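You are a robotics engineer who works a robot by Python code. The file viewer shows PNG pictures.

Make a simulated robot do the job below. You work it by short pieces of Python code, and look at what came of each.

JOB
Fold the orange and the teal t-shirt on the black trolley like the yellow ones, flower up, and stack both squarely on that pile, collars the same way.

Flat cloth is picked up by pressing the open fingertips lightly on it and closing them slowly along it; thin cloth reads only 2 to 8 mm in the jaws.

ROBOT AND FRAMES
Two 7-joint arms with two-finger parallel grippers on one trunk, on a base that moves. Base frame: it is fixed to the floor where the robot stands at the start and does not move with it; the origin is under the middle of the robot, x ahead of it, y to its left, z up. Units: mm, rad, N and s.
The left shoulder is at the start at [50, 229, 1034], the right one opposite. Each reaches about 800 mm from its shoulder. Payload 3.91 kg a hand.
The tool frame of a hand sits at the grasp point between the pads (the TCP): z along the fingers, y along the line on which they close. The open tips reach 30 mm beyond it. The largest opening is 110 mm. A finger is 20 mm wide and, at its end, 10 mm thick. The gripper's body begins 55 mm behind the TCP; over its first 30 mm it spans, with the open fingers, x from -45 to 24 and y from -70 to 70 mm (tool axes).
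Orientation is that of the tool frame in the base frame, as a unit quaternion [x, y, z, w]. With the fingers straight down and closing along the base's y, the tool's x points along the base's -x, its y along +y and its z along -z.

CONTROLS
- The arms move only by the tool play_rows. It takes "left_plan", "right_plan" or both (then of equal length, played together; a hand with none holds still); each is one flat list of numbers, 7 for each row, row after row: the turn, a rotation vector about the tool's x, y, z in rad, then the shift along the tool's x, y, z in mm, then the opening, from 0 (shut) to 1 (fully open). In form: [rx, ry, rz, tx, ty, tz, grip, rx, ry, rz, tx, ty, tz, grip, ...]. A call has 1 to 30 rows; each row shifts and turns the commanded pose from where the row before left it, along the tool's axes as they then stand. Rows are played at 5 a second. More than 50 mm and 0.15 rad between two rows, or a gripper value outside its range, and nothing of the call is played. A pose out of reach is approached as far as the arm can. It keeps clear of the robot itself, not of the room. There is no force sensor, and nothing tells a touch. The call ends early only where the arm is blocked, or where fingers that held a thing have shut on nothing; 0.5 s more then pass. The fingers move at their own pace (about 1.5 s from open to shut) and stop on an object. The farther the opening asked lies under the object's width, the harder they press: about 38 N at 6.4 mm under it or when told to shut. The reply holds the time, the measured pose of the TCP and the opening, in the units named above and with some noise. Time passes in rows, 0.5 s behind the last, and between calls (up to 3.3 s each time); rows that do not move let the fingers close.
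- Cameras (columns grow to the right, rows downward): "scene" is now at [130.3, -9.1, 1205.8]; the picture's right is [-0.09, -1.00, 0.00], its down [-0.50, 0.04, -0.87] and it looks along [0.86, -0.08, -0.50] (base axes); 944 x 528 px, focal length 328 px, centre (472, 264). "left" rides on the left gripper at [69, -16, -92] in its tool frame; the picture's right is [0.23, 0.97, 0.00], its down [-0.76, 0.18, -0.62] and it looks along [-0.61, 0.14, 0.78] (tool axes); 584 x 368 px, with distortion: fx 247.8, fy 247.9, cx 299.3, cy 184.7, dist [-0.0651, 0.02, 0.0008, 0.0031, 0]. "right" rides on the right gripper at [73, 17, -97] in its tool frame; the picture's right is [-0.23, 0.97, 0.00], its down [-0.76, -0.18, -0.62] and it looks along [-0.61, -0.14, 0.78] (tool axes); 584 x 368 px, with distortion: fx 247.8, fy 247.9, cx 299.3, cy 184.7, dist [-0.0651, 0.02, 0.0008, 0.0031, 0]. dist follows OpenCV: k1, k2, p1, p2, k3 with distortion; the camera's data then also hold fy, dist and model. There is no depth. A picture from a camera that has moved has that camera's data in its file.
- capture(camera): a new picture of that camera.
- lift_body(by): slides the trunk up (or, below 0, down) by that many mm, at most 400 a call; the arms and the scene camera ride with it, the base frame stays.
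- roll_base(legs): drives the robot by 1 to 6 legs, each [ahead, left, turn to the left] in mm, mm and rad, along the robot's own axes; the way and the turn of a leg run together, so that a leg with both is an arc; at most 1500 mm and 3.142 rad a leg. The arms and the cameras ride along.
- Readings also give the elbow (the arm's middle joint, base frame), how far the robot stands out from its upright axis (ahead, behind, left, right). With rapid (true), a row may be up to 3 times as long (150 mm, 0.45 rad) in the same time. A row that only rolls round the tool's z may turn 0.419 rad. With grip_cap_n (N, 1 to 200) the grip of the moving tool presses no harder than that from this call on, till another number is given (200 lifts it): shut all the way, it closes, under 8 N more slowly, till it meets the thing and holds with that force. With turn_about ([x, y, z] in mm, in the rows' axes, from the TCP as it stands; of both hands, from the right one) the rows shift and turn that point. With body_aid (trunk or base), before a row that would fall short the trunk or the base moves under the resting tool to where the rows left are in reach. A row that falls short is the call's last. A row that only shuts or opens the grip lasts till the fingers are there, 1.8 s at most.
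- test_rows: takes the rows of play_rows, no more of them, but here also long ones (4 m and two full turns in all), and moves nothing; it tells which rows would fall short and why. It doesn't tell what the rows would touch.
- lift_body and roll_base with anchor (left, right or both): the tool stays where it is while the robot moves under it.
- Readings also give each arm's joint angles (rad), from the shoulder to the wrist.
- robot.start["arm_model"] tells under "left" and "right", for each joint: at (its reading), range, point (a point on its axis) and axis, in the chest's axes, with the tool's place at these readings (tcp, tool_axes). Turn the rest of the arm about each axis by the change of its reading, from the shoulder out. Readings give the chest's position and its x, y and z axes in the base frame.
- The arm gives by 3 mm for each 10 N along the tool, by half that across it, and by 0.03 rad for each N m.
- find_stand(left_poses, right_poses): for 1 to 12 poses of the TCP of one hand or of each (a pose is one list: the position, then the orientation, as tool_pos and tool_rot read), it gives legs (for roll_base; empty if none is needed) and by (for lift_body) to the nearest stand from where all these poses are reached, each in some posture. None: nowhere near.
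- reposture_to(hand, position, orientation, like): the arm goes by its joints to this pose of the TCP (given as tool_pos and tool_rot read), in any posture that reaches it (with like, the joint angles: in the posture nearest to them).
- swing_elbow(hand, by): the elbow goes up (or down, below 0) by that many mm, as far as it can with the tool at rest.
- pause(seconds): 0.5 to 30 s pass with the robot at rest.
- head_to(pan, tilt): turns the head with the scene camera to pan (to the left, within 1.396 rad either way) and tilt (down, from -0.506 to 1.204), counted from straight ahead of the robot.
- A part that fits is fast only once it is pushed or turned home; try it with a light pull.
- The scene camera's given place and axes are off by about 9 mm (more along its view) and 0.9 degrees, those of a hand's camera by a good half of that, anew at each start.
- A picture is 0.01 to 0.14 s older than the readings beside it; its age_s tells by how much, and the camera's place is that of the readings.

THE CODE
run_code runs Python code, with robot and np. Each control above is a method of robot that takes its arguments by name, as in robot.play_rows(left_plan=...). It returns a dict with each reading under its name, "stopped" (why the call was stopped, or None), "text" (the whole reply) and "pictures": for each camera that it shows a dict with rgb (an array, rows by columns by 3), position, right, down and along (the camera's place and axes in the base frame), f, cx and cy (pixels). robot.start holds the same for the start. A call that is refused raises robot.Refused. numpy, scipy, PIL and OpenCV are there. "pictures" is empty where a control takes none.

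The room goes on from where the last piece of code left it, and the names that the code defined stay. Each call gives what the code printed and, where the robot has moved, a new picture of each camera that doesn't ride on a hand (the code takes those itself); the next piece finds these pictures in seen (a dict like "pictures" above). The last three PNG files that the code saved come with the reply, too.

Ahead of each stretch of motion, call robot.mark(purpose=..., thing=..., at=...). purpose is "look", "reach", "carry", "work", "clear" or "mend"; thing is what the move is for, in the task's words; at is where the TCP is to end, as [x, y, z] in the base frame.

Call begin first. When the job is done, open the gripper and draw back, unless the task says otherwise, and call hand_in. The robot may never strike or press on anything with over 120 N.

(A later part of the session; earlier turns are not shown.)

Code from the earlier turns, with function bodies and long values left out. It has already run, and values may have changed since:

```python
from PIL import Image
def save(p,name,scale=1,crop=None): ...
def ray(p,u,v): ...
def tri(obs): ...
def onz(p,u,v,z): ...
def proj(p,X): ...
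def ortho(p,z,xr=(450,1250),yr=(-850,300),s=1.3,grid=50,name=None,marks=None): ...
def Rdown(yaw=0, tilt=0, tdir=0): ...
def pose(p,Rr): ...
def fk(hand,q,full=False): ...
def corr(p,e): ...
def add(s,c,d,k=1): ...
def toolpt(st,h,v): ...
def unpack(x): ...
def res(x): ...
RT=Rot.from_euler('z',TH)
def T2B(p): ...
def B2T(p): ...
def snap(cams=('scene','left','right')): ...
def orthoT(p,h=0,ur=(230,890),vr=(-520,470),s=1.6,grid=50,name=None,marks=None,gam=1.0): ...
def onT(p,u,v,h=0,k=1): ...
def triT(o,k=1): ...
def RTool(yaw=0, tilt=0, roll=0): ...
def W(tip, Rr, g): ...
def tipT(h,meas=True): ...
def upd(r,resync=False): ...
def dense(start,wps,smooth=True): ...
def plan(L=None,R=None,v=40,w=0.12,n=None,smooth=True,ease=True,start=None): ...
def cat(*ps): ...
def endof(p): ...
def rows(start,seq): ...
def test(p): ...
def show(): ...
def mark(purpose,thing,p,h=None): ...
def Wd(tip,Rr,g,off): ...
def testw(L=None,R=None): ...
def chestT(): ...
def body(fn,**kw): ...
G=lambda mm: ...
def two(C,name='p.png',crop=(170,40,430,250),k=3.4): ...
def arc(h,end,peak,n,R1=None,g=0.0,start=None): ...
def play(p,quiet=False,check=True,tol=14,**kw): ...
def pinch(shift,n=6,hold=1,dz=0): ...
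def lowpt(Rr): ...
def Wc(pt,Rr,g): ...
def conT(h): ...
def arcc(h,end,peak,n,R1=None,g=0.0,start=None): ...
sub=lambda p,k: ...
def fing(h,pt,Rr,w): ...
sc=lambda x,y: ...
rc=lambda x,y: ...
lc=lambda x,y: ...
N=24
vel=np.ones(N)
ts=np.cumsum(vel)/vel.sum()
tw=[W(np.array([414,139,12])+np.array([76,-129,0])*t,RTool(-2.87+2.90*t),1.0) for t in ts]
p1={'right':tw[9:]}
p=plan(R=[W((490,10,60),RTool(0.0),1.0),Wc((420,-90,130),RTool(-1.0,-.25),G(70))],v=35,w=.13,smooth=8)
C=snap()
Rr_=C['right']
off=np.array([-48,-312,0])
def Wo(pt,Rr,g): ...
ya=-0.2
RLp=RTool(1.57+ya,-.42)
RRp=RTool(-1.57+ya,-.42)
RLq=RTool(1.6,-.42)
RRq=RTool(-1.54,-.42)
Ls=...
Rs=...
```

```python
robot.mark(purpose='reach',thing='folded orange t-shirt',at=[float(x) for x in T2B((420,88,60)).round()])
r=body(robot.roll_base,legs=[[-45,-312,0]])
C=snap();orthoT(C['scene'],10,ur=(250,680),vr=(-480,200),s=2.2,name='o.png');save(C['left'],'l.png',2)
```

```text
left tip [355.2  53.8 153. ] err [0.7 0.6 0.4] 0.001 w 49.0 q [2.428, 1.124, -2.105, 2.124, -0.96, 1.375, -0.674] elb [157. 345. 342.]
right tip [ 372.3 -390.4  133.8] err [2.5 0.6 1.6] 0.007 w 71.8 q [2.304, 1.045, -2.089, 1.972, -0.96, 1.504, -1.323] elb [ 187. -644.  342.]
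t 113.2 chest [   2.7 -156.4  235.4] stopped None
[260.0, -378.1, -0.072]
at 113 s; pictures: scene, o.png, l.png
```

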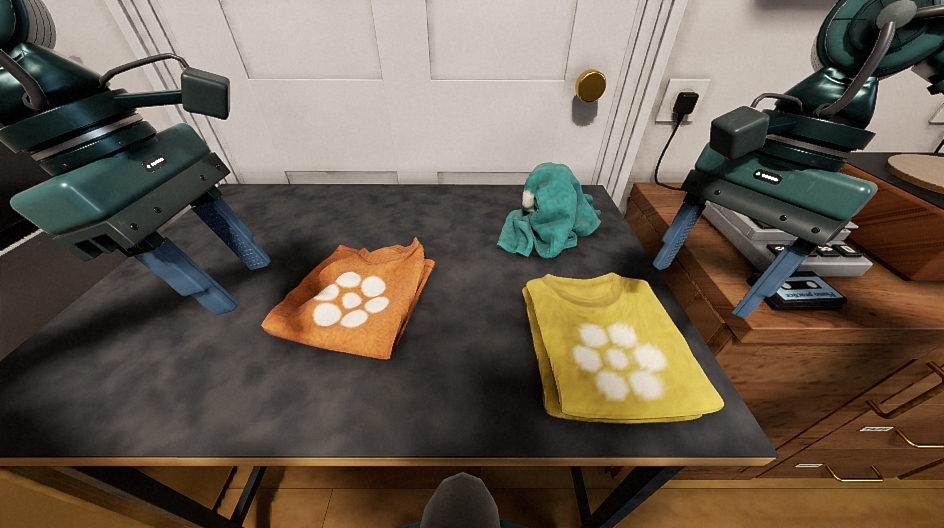

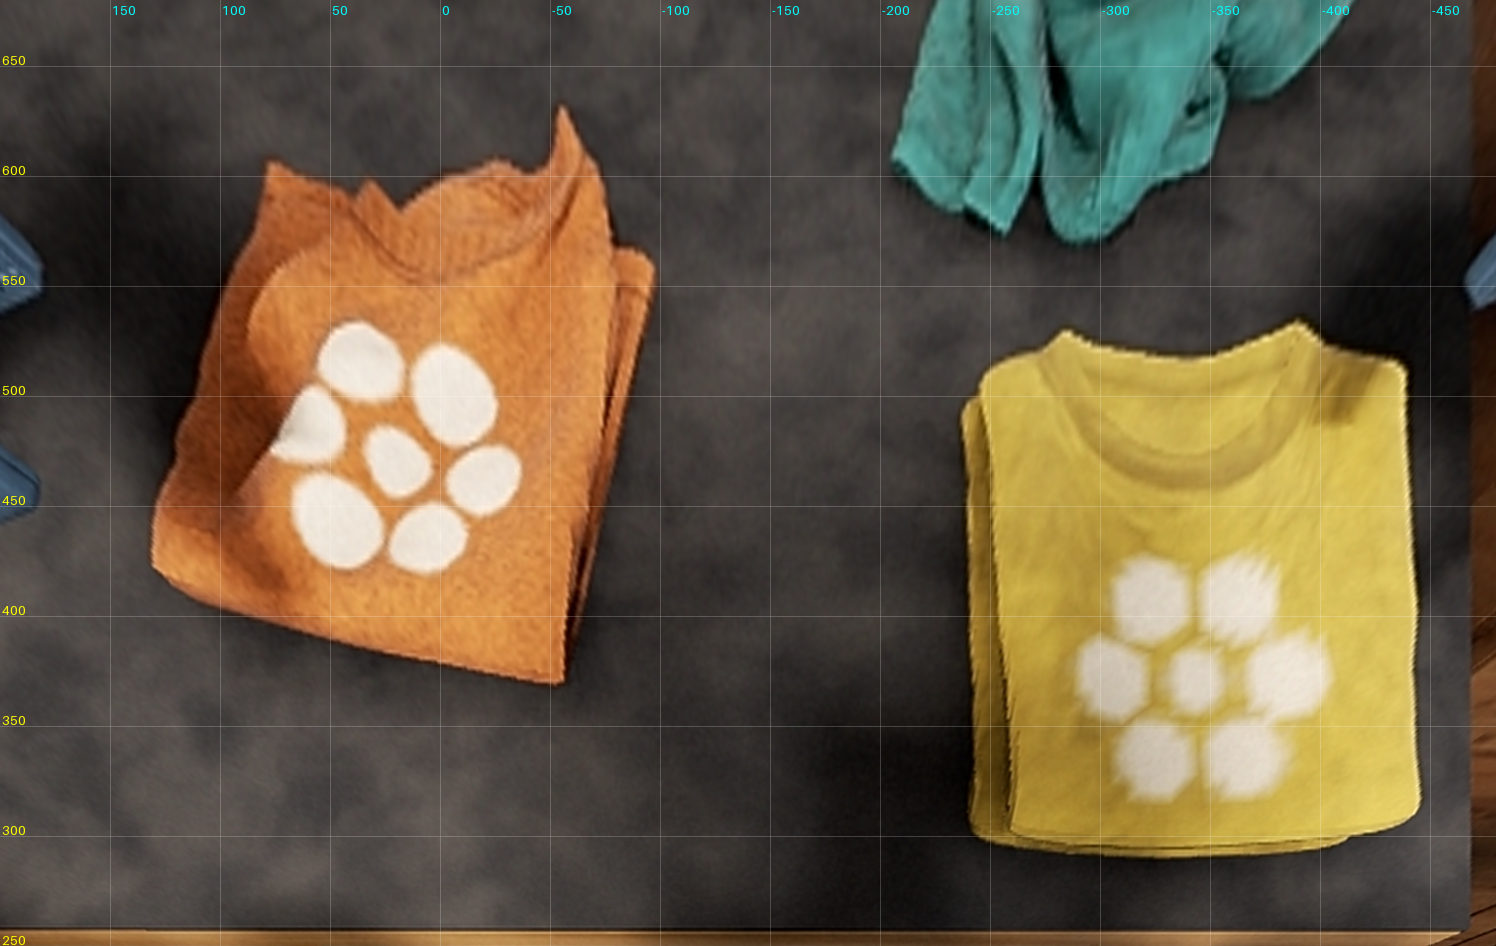

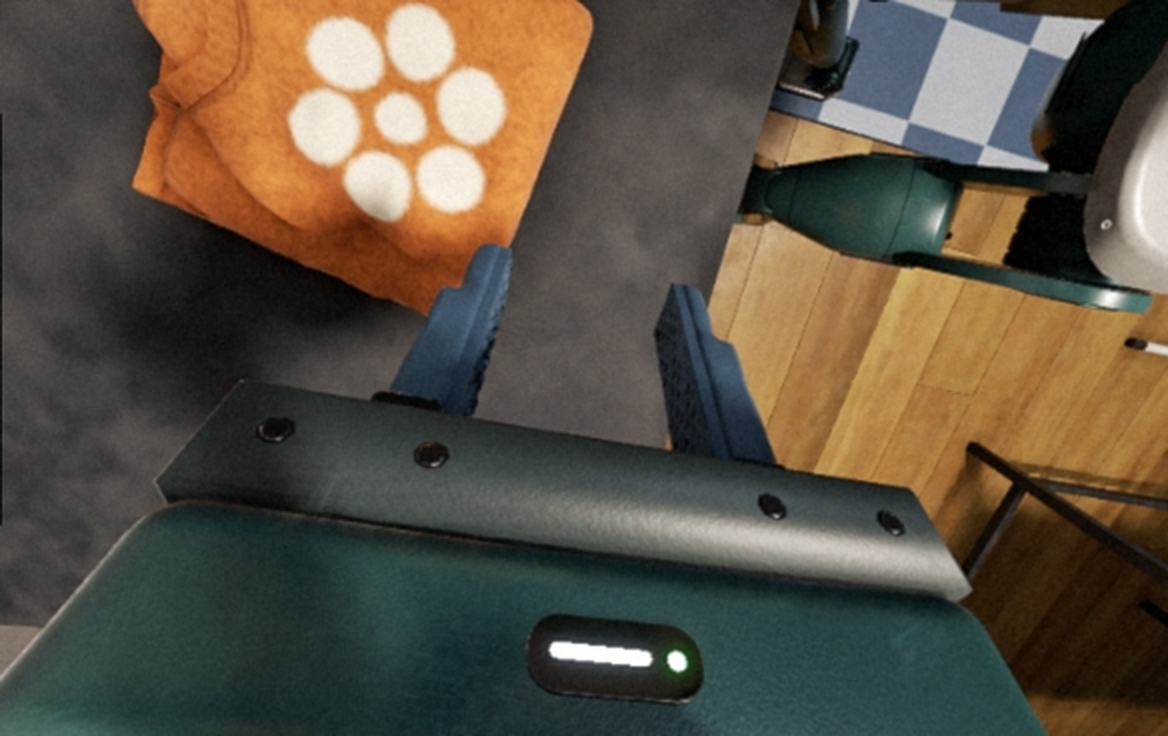

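```python
ya=-0.237
def RP(side,ya,roll,tilt=.42): return RTool(1.57+ya,-tilt,-roll) if side=='L' else RTool(-1.57+ya,-tilt,roll)
for off in [(0,0,0),(0,0,100),(0,0,160),(-70,0,0),(-60,0,80)]:
  for re in(.4,.7):
    off=np.array(off)
    out=[]
    Ls=[Wo((410,95,60),RP('L',ya,.25),.5),Wo((410,95,5),RP('L',ya,.25),.5),Wo((420,95,5),RP('L',ya,.45),0),Wo((490,75,150),RP('L',ya,.3),0),Wo((490,20,290),RP('L',ya,.2),0),Wo((490,-265,290),RP('L',.03,.2),0),Wo((430,-265,200),RP('L',.03,.4),0),Wo((300,-268,55),RP('L',.03,re),0),Wo((270,-255,80),RP('L',.03,re),0)]
    Rs=[Wo((380,-37,60),RP('R',ya,.25),.5),Wo((380,-37,5),RP('R',ya,.25),.5),Wo((390,-37,5),RP('R',ya,.45),0),Wo((460,-55,150),RP('R',ya,.3),0),Wo((460,-110,290),RP('R',ya,.2),0),Wo((494,-400,290),RP('R',.03,.2),0),Wo((434,-400,200),RP('R',.03,.4),0),Wo((304,-403,55),RP('R',.03,re),0),Wo((274,-415,80),RP('R',.03,re),0)]
    print(off,re,testw(Ls,Rs)[:330])
```

```text
[0 0 0] 0.4 right hand would fall short: row 8, 9 (row 8: joint 4 at its end (1 is at the shoulder); short by 46.0 mm and 0.0 rad; the last pose is in reach with the trunk moved by -150.0 mm; with body_aid the robot looks for a place from which the rows are in reach)
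[0 0 0] 0.7 left hand would fall short: row 8, 9 (row 8: the arm would meet the robot's body; short by 23.0 mm and 0.035 rad; no clear posture reaches the last pose from here; it does with the base -71.0 mm ahead and 71.0 to the left; it does with the tool turned by [-0.279, 0.244, -0.367] rad about the base axes; with body_aid the robot lo
[  0   0 100] 0.4 right hand would fall short: row 8, 9 (row 8: joint 4 at its end (1 is at the shoulder); short by 37.0 mm and 0.0 rad; the last pose is in reach with the trunk moved by 100.0 mm; with body_aid the robot looks for a place from which the rows are in reach)
[  0   0 100] 0.7 left hand would fall short: row 8, 9 (row 8: the arm would meet the robot's body; short by 12.0 mm and 0.017 rad; no clear posture reaches the last pose from here; it does with the base -71.0 mm ahead and 71.0 to the left; it does with the tool turned by [-0.279, 0.244, -0.367] rad about the base axes; with body_aid the robot lo
[  0   0 160] 0.4 right hand would fall short: row 9 (row 9: joint 4 at its end (1 is at the shoulder); short by 15.0 mm and 0.0 rad; the last pose is in reach with the trunk moved by 50.0 mm; with body_aid the robot looks for a place from which the rows are in reach)
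[  0   0 160] 0.7 left hand would fall short: row 8, 9 (row 8: the arm would meet the robot's body; short by 9.0 mm and 0.017 rad; no clear posture reaches the last pose from here; it does with the base -71.0 mm ahead and 71.0 to the left; it does with the tool turned by [0.017, 0.244, -0.105] rad about the base axes; with body_aid the robot look
[-70   0   0] 0.4 every row is in reach
[-70   0   0] 0.7 right hand would fall short: row 8, 9 (row 8: joint 4 at its end (1 is at the shoulder); short by 30.0 mm and 0.052 rad; the last pose is in reach with the trunk moved by -150.0 mm; with body_aid the robot looks for a place from which the rows are in reach)
[-60   0  80] 0.4 every row is in reach
[-60   0  80] 0.7 right hand would fall short: row 8, 9 (row 8: joint 4 at its end (1 is at the shoulder); short by 21.0 mm and 0.035 rad; the last pose is in reach with the trunk moved by 100.0 mm; with body_aid the robot looks for a place from which the rows are in reach)
at 113 s; pictures: scene
```

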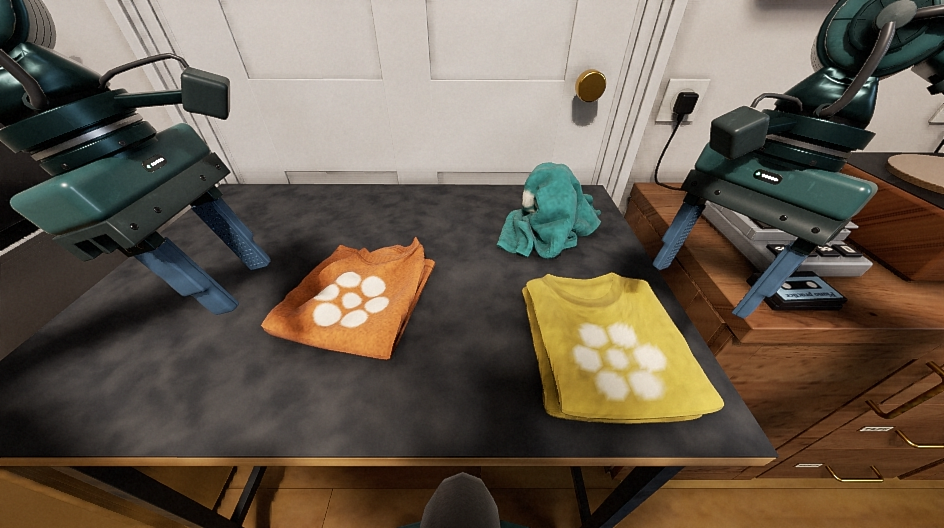

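```python
for off in [(-110,0,0),(-110,0,60),(-130,0,0)]:
  for re in(.6,.75):
    off=np.array(off)
    Ls=[Wo((410,95,60),RP('L',ya,.25),.5),Wo((410,95,5),RP('L',ya,.25),.5),Wo((420,95,5),RP('L',ya,.45),0),Wo((490,75,150),RP('L',ya,.4),0),Wo((490,20,290),RP('L',ya,.35),0),Wo((490,-265,290),RP('L',.03,.35),0),Wo((430,-265,200),RP('L',.03,.45),0),Wo((300,-268,55),RP('L',.03,re),0),Wo((270,-255,80),RP('L',.03,re),0)]
    Rs=[Wo((380,-37,60),RP('R',ya,.25),.5),Wo((380,-37,5),RP('R',ya,.25),.5),Wo((390,-37,5),RP('R',ya,.45),0),Wo((460,-55,150),RP('R',ya,.4),0),Wo((460,-110,290),RP('R',ya,.35),0),Wo((494,-400,290),RP('R',.03,.35),0),Wo((434,-400,200),RP('R',.03,.45),0),Wo((304,-403,55),RP('R',.03,re),0),Wo((274,-415,80),RP('R',.03,re),0)]
    print(off,re,testw(Ls,Rs)[:230])
```

```text
[-110    0    0] 0.6 every row is in reach
[-110    0    0] 0.75 right hand would fall short: row 9 (row 9: joint 4 at its end (1 is at the shoulder); short by 32.0 mm and 0.0 rad; the last pose is in reach with the trunk moved by -100.0 mm; with body_aid the robot looks for a place from which 
[-110    0   60] 0.6 every row is in reach
[-110    0   60] 0.75 right hand would fall short: row 9 (row 9: joint 4 at its end (1 is at the shoulder); short by 15.0 mm and 0.0 rad; the last pose is in reach with the trunk moved by 50.0 mm; with body_aid the robot looks for a place from which th
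[-130    0    0] 0.6 every row is in reach
[-130    0    0] 0.75 every row is in reach
at 113 s; pictures: scene
```

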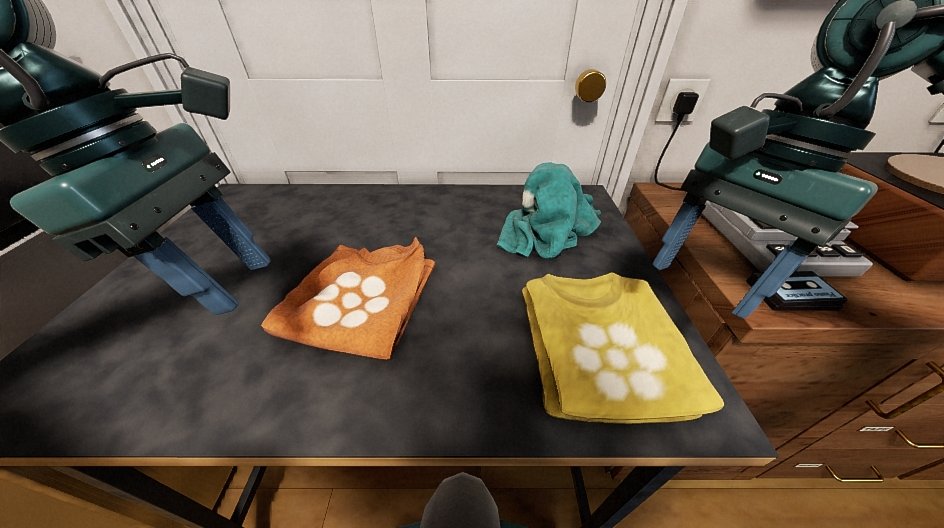

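```python
robot.mark(purpose='reach',thing='fold of the orange t-shirt',at=[float(x) for x in T2B((417,92,60)).round()])
r=body(robot.roll_base,legs=[[-115,0,0]])
nv=np.array([np.cos(ya),np.sin(ya),0])
eL=np.array([405,95,0.]);eR=np.array([373,-37,0.])
p=plan(L=[Wc(eL+nv*5+[0,0,110],RP('L',ya,.3),G(42)),Wc(eL+nv*12+[0,0,55],RP('L',ya,.35),G(40))],R=[Wc((350,-150,125),RP('R',ya*.7,.2),G(50)),Wc(eR+nv*12+[0,0,55],RP('R',ya,.35),G(40))],v=40,w=.13)
mark('reach','fold of the orange t-shirt',p,'left')
play(p)
C=snap()
mk=[eL,eR,eL+nv*30,eR+nv*30]
a=orthoT(C['left'],9,ur=(330,500),vr=(-90,150),s=3.6,marks=mk);b=orthoT(C['right'],9,ur=(330,500),vr=(-90,150),s=3.6,marks=mk)
Image.fromarray(np.hstack([np.array(a),np.array(b)])).save('p.png')
```

```text
left tip [238.8  53.9 153.3] err [0.4 0.4 0.7] 0.003 w 49.0 q [2.428, 1.124, -2.105, 2.124, -0.96, 1.375, -0.674] elb [ 42. 345. 342.]
right tip [ 256.4 -390.2  133.9] err [2.2 0.4 1.8] 0.008 w 71.8 q [2.304, 1.045, -2.089, 1.972, -0.96, 1.504, -1.323] elb [  71. -645.  342.]
t 114.6 chest [-113.3 -156.5  235.2] stopped None
[143.5, -369.8, -0.068]
left tip [415.7  84.5  59.7] err [1.1 0.5 1. ] 0.006 w 40.3 q [1.981, 1.016, -2.091, 1.658, -1.045, 0.934, -1.302] elb [103. 327. 298.]
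right tip [386.4 -31.   58.8] err [-0.   0.7  0.2] 0.009 w 39.5 q [2.189, -0.117, -2.238, 1.567, -1.347, 0.597, 0.349] elb [ 194. -333.  403.]
t 118.0 chest [-113.7 -156.4  235.7] stopped None
at 118 s; pictures: scene, p.png
```

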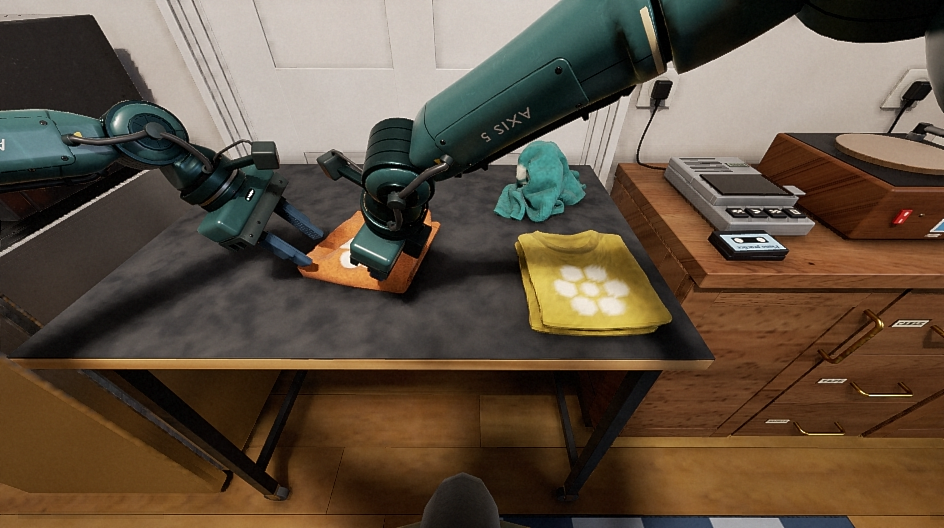

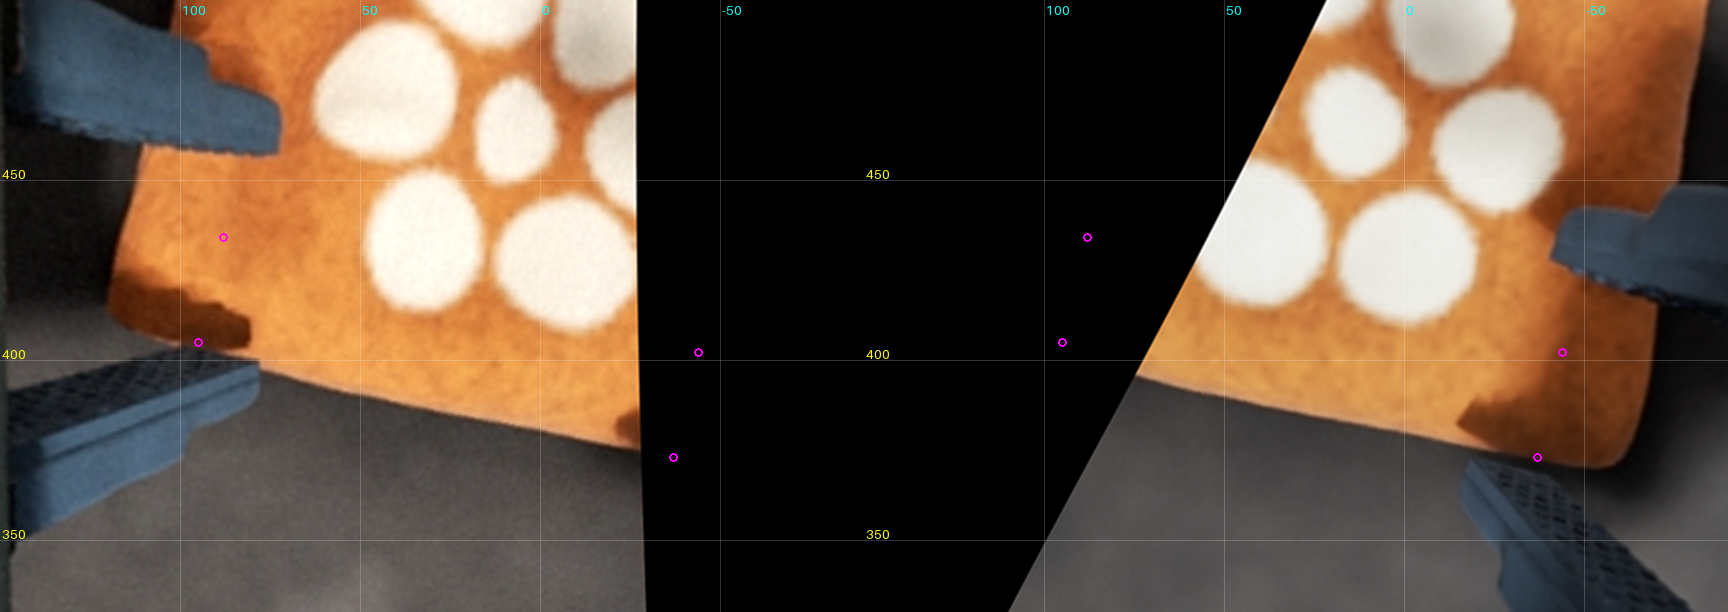

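```python
eL=np.array([404.5,99,0.]);eR=np.array([371.5,-41,0.])
up=lambda h:np.array([0,0,float(h)])
p=plan(L=[Wc(eL+nv*11+up(6),RP('L',ya,.35),G(40))],R=[Wc(eR+nv*11+up(6),RP('R',ya,.35),G(40))],v=15)
play(p);print(conT('left'),conT('right'))
C=snap(['left','right']);two(C,'p.png')
def edgeclose(e,side,ya,n=7,s0=11,s1=21,h0=6,h1=3,r0=.35,r1=.5,w=40):
    nv=np.array([np.cos(ya),np.sin(ya),0])
    return [Wc(e+nv*(s0+(s1-s0)*min(1,t))+up(h0+(h1-h0)*min(1,t)+.5*max(0,t-1)),RP(side,ya,r0+(r1-r0)*min(1,t)),G(w)*max(0,1-t)) for t in np.arange(1,n+3)/n]
p={'left':edgeclose(eL,'L',ya),'right':edgeclose(eR,'R',ya)}
play(p);print(conT('left'),conT('right'))
C=snap(['left','right']);two(C,'q.png')
```

```text
left tip [413.7  88.1  15.8] err [ 0.4 -0.1  6. ] 0.008 w 39.9 q [1.894, 1.019, -2.112, 1.653, -1.065, 0.843, -1.346] elb [106. 328. 281.]
right tip [384.  -34.3  14.8] err [-0.   0.9  5.1] 0.012 w 39.1 q [2.063, -0.101, -2.234, 1.583, -1.578, 0.6, 0.501] elb [ 213. -338.  369.]
t 119.5 chest [-114.7 -157.   234.7] stopped None
[415.6  96.1  12. ] [382.1 -42.3  11.1]
left tip [423.6  86.3  13. ] err [0.5 0.4 6. ] 0.009 w 7.6 q [1.89, 1.07, -2.143, 1.742, -1.192, 0.649, -1.26] elb [ 94. 337. 277.]
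right tip [392.4 -36.4  11.8] err [-1.5  1.4  4.9] 0.008 w 7.2 q [2.012, -0.119, -2.194, 1.616, -1.894, 0.756, 0.763] elb [ 219. -332.  355.]
t 123.3 chest [-114.9 -156.8  235.2] stopped None
[425.6  94.3   9.3] [390.5 -44.4   8.2]
at 123 s; pictures: scene, p.png, q.png
```

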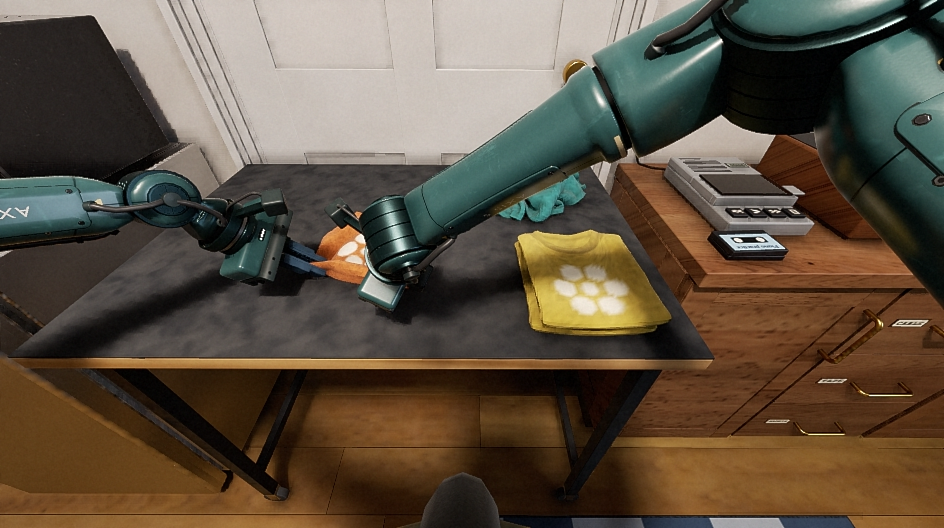

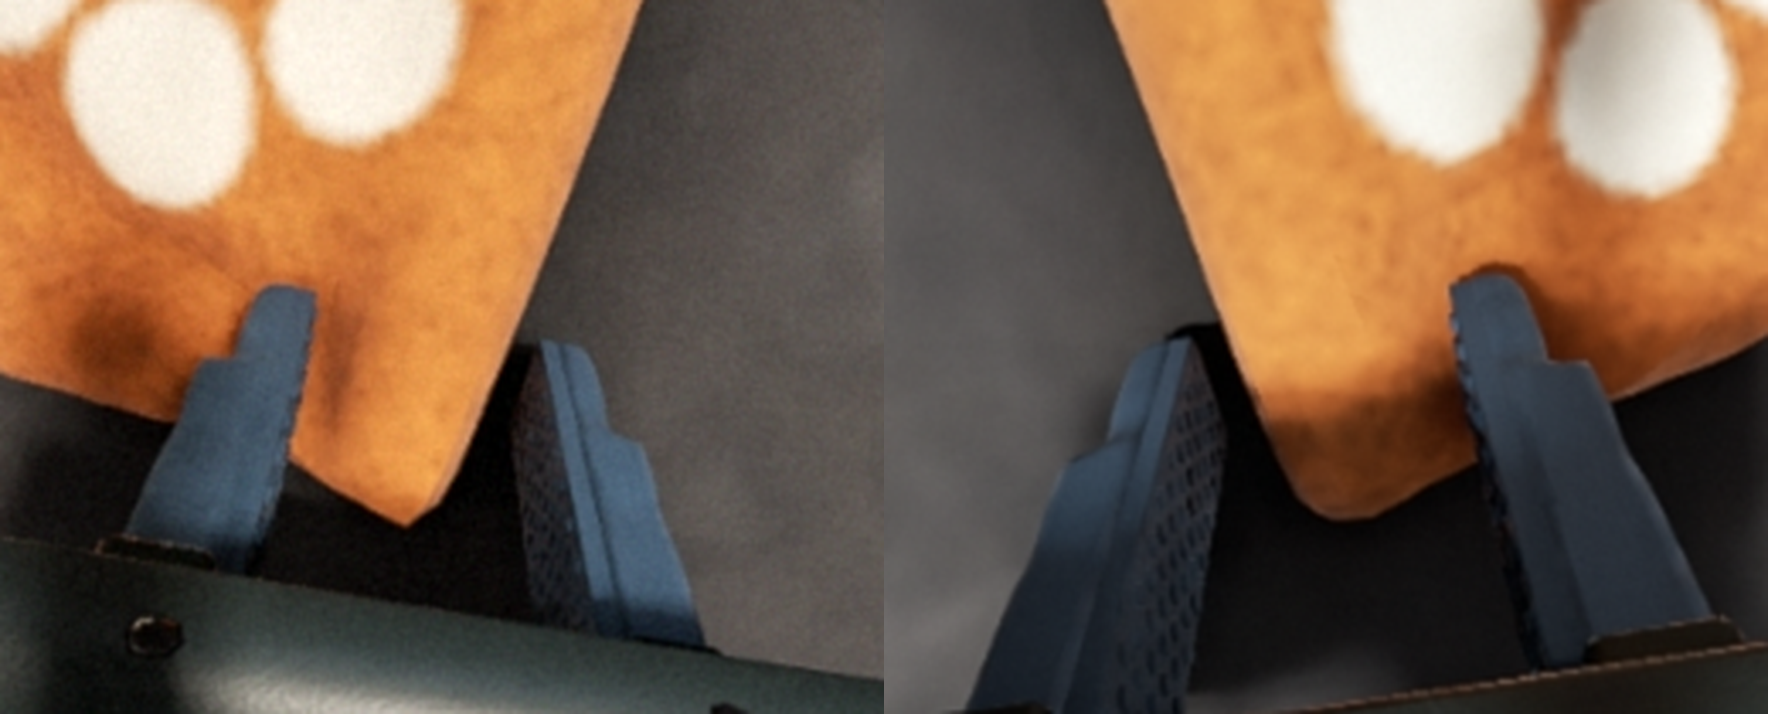

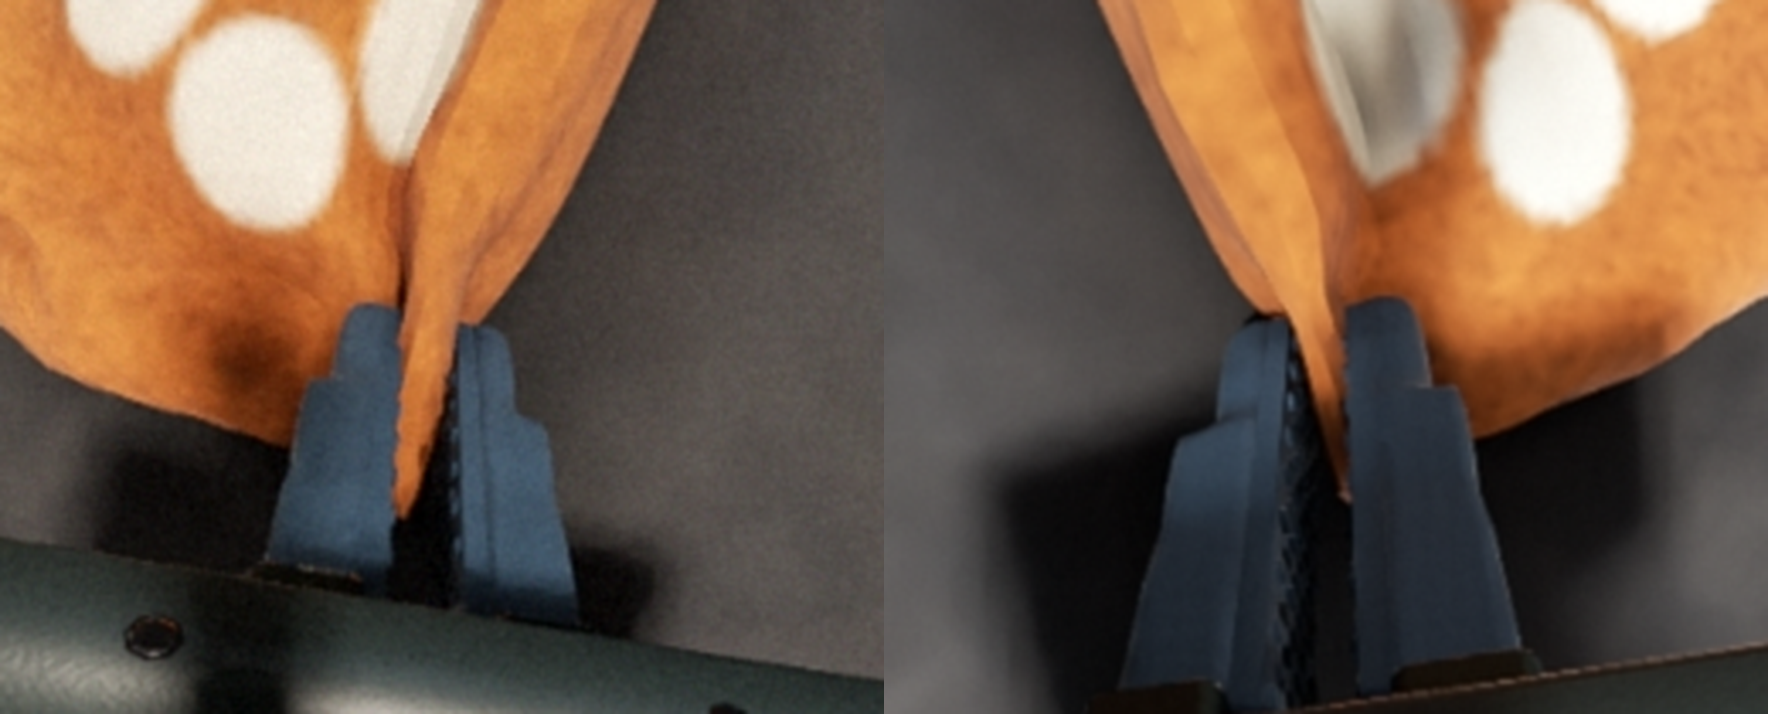

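```python
def pair(c,ya,roll,g=0,half=72,tilt=.42):
    c=np.array(c,float);l=np.array([-np.sin(ya),np.cos(ya),0])
    return Wc(c+l*half,RP('L',ya,roll,tilt),g),Wc(c-l*half,RP('R',ya,roll,tilt),g)
def pplan(ws,**kw): return plan(L=[w[0] for w in ws],R=[w[1] for w in ws],**kw)
p=pplan([pair((418,22,75),ya,.45),pair((462,10,175),ya*.8,.35),pair((490,-30,258),-.05,.3),pair((490,-110,268),.03,.3)],v=28)
mark('carry','folded orange t-shirt',p,'left')
play(p);print(conT('left'),conT('right'))
C=snap();save(C['left'],'l.png',2);save(C['right'],'r.png',2);save(C['scene'],'s.png',4,(290,50,590,300))
```

```text
left tip [488.5 -45.2 272.6] err [0.4 1.  1. ] 0.004 w 7.2 q [2.222, 0.449, -1.979, 1.126, -0.86, 1.25, -0.885] elb [169. 190. 404.]
right tip [ 492.7 -171.5  272.1] err [0.8 2.3 0.5] 0.006 w 6.5 q [2.051, 0.25, -1.669, 0.972, -1.094, 1.347, -0.785] elb [ 208. -442.  375.]
t 126.8 chest [-113.7 -156.6  236.1] stopped None
[488.2 -37.  269. ] [ 493.  -179.7  268.5]
at 127 s; pictures: scene, l.png, r.png, s.png
```

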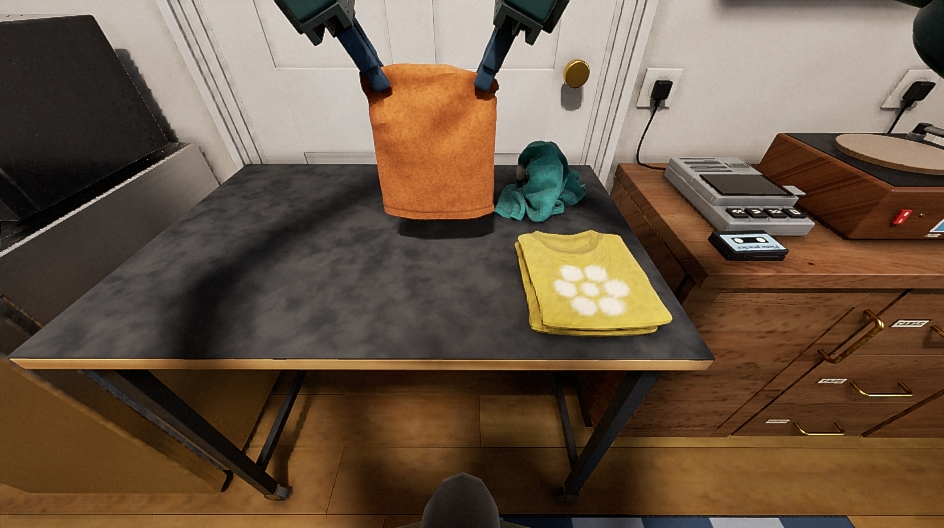

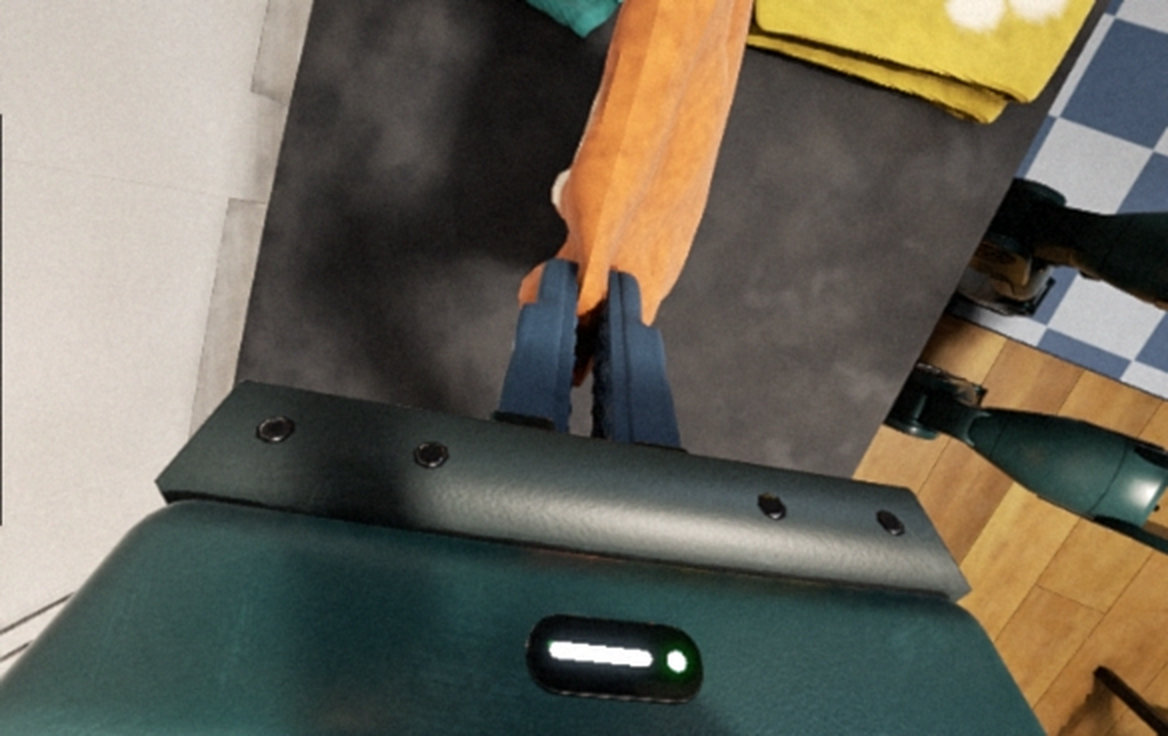

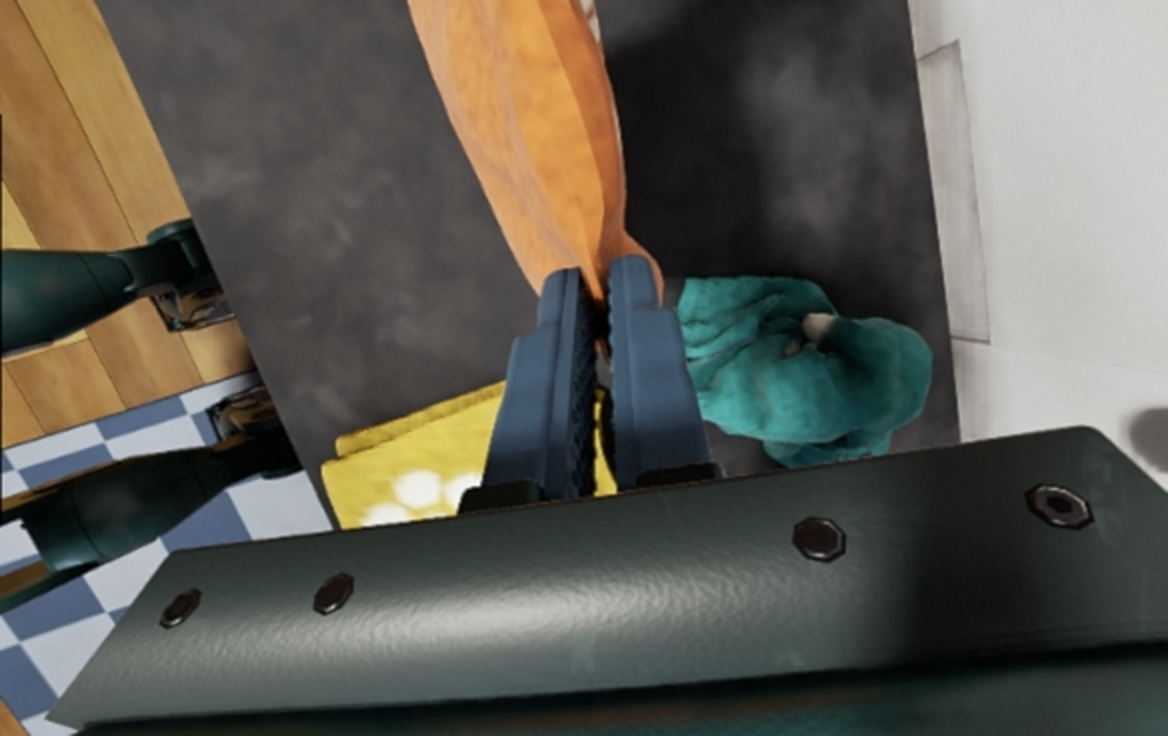

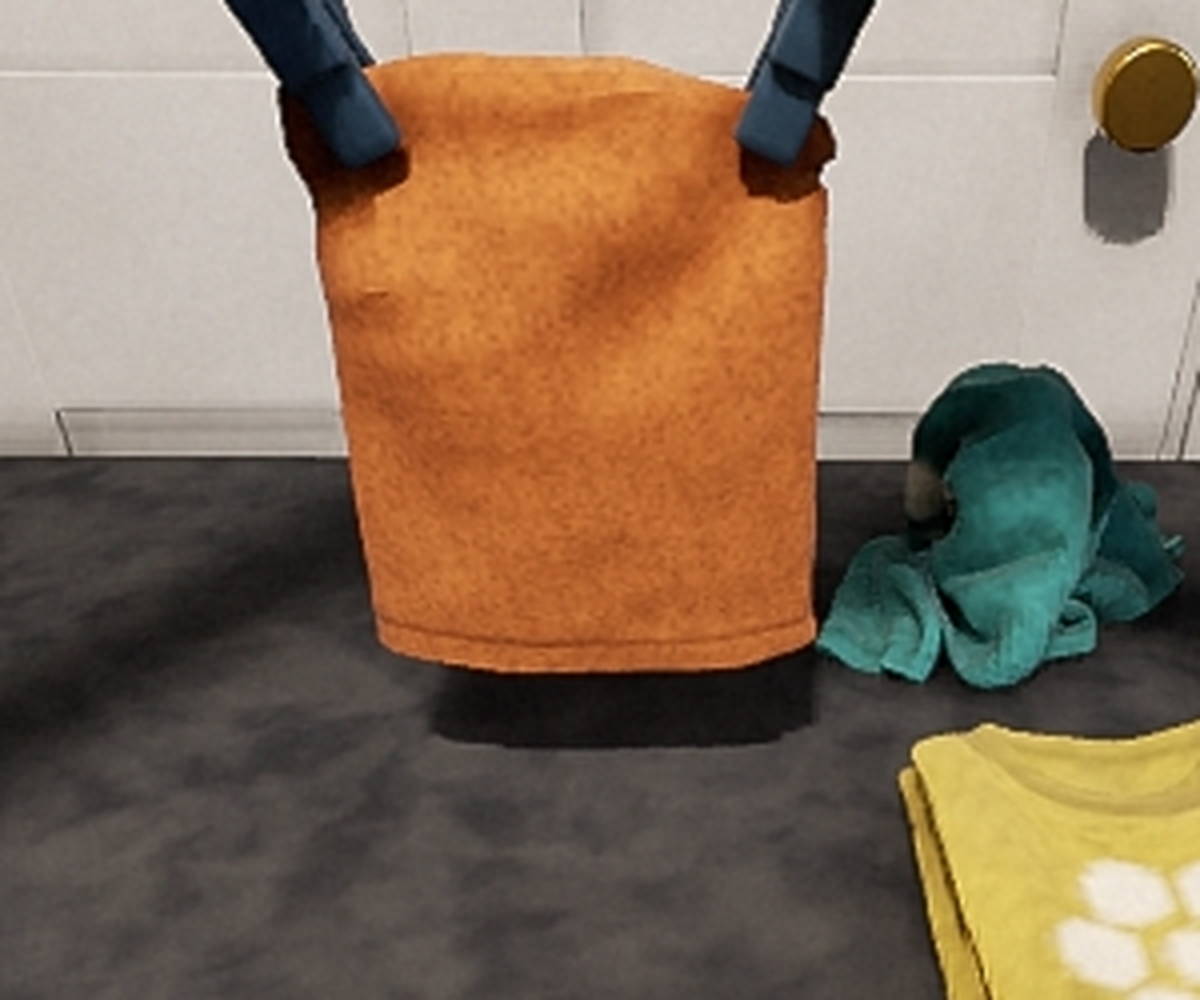

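```python
def onU(p,x,y,u0):
    o,d=ray(p,x,y);o=B2T(o);d=d@RT.as_matrix();return (o+d*(u0-o[0])/d[0]).round(1)
for u0 in(470,485,500):
    print(u0,[onU(C['scene'],290+x/4,50+y/4,u0) for x,y in[(380,642),(817,637),(600,670),(280,92),(833,130),(550,55)]])
orthoT(C['scene'],34,ur=(260,540),vr=(-470,-200),s=3,name='o.png')
```

```text
470 [array([470. , -20.8,  94.8]), array([ 470. , -194.7,   97.9]), array([ 470. , -107.6,   82.1]), array([470. , -22.6, 287.2]), array([ 470. , -190.8,  277.8]), array([ 470. , -105.2,  297.4])]
485 [array([485. , -16.3,  85.7]), array([ 485. , -195.9,   88.9]), array([ 485. , -106. ,   72.6]), array([485. , -18.1, 284.5]), array([ 485. , -191.9,  274.7]), array([ 485. , -103.5,  294.9])]
500 [array([500. , -11.8,  76.6]), array([ 500. , -197.2,   79.9]), array([ 500. , -104.3,   63.1]), array([500. , -13.7, 281.7]), array([ 500. , -193. ,  271.7]), array([ 500. , -101.8,  292.5])]
at 127 s; pictures: o.png
```

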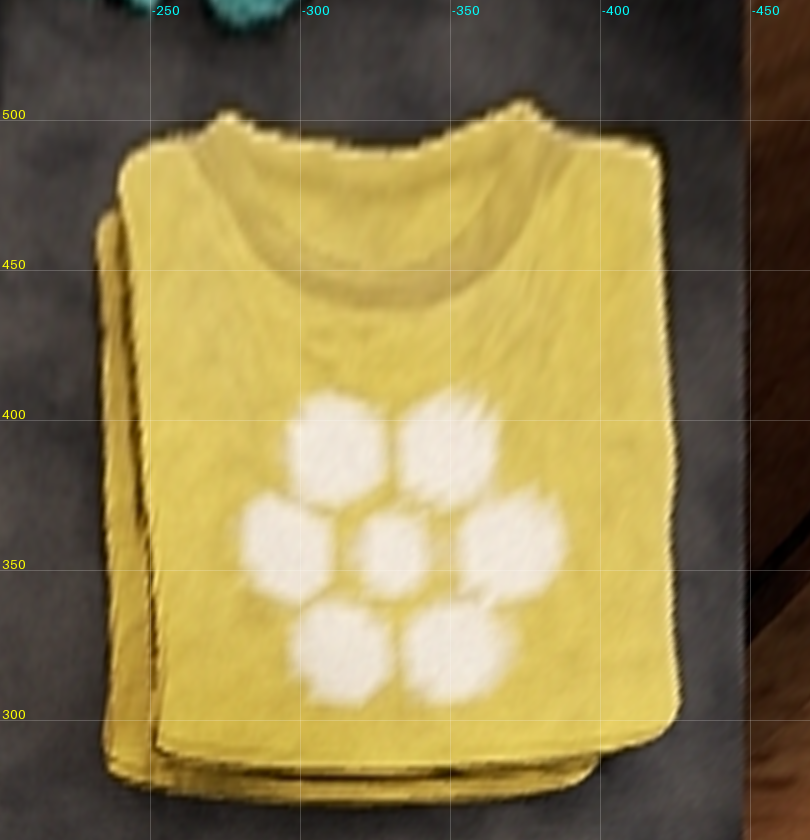

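```python
yp=.035
def onpile(x,z,roll,top=33,uh=494,v0=-332,g=0): return pair((uh-x,v0-x*yp,top+z),yp,roll,g)
p=pplan([pair((500,-220,268),yp,.3),pair((508,-318,262),yp,.3),onpile(-14,212,.3)],v=32)
p2=pplan([onpile(-6,186,.3),onpile(25,175,.33),onpile(55,158,.36),onpile(104,104,.45)],v=18,start=endof(p))
mark('carry','folded orange t-shirt onto the yellow pile',p2,'left')
play(cat(p,{h:[s[-1]]*2 for h,s in p.items()},p2));print(conT('left'),conT('right'))
C=snap();save(C['left'],'l.png',2);save(C['right'],'r.png',2);save(C['scene'],'s.png',4,(450,130,750,370))
```

```text
left tip [ 388.1 -270.6  142.8] err [0.4 1.3 2.2] 0.005 w 7.2 q [2.374, -0.033, -2.218, 1.611, -1.119, 0.578, 0.003] elb [160.  46. 449.]
right tip [ 394.4 -397.7  141.8] err [2.3 1.7 1.3] 0.007 w 6.5 q [1.998, 1.171, -1.801, 1.897, -1.349, 1.075, -0.798] elb [  66. -663.  289.]
t 132.4 chest [-113.6 -156.8  235.5] stopped None
[ 387.7 -262.4  139.1] [ 394.7 -405.9  138.2]
at 134 s; pictures: scene, l.png, r.png, s.png
```

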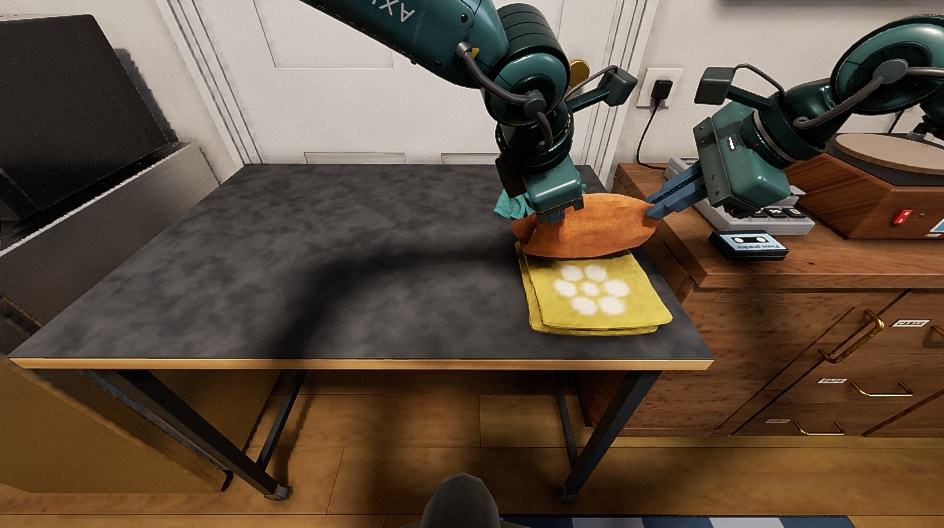

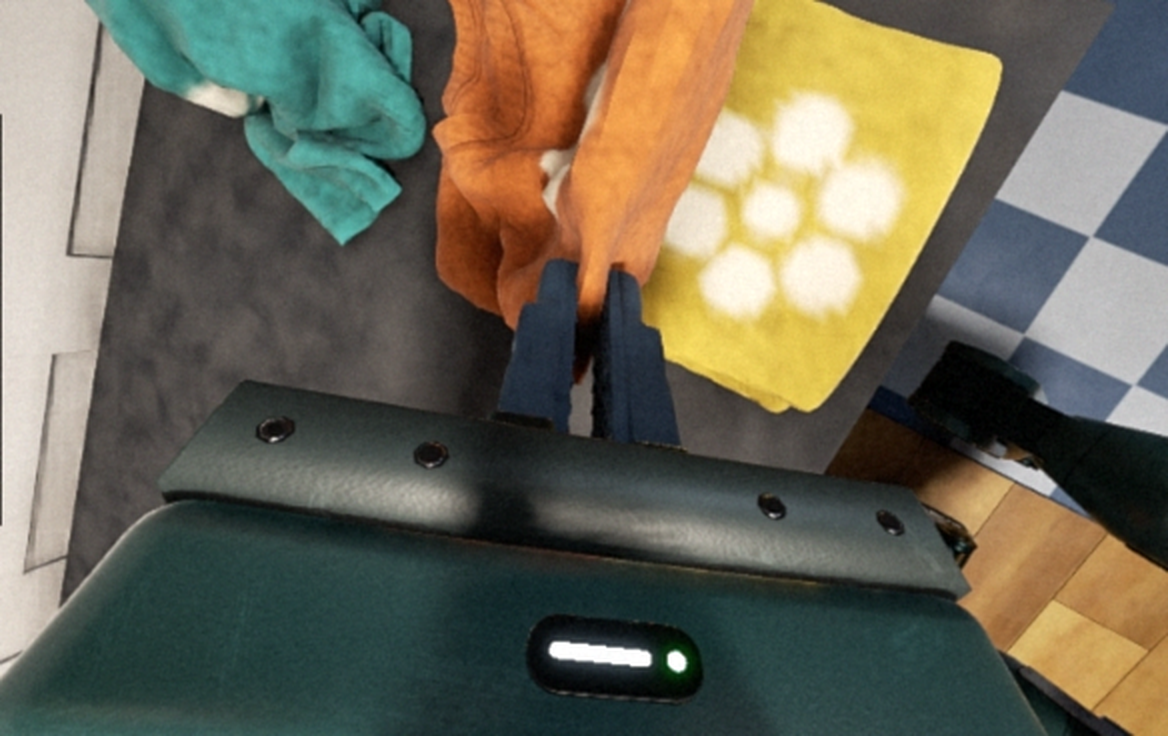

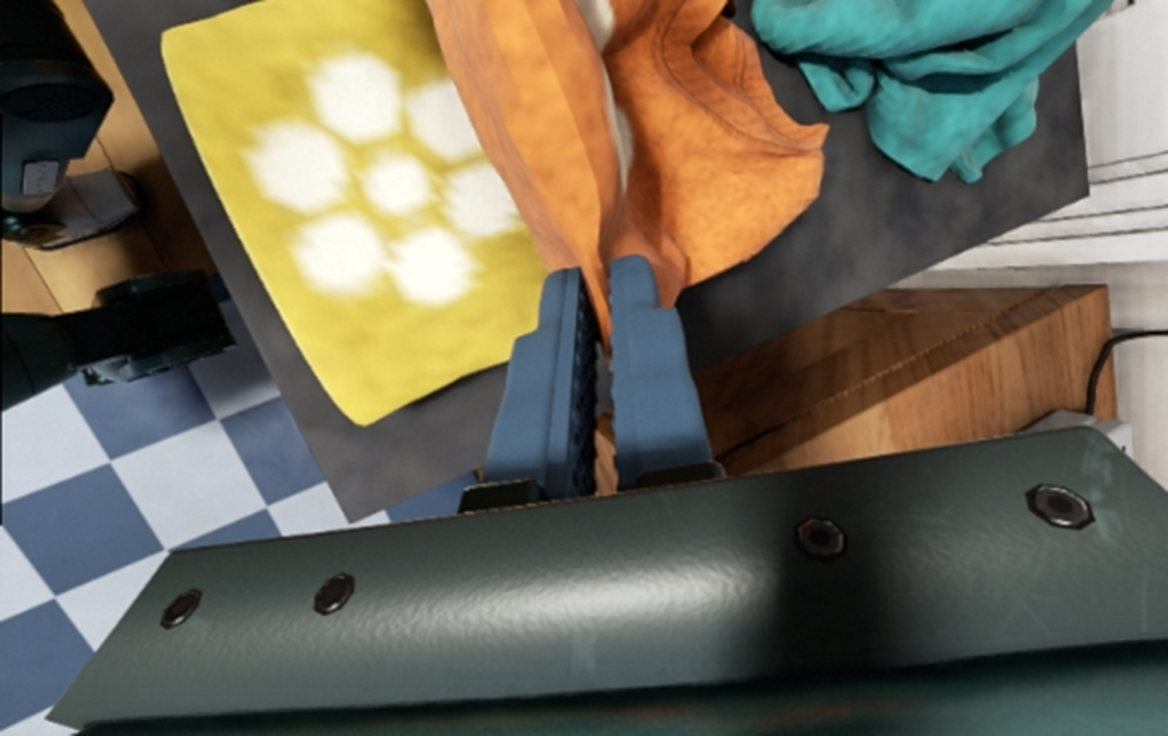

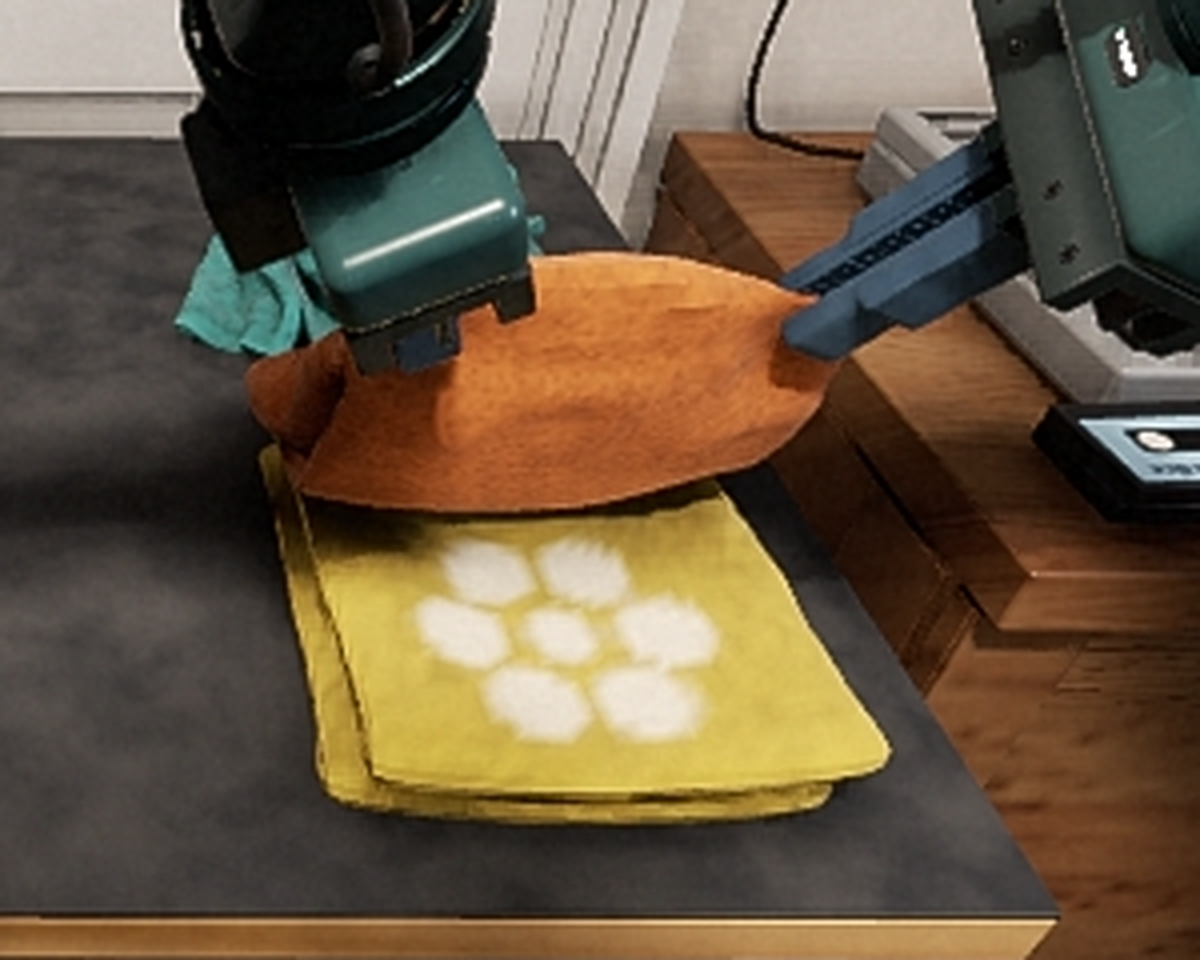

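```python
a=orthoT(C['left'],48,ur=(270,570),vr=(-470,-190),s=3);b=orthoT(C['right'],48,ur=(270,570),vr=(-470,-190),s=3)
Image.fromarray(np.hstack([np.array(a),np.array(b)])).save('p.png')
```

```text
at 134 s; pictures: p.png
```

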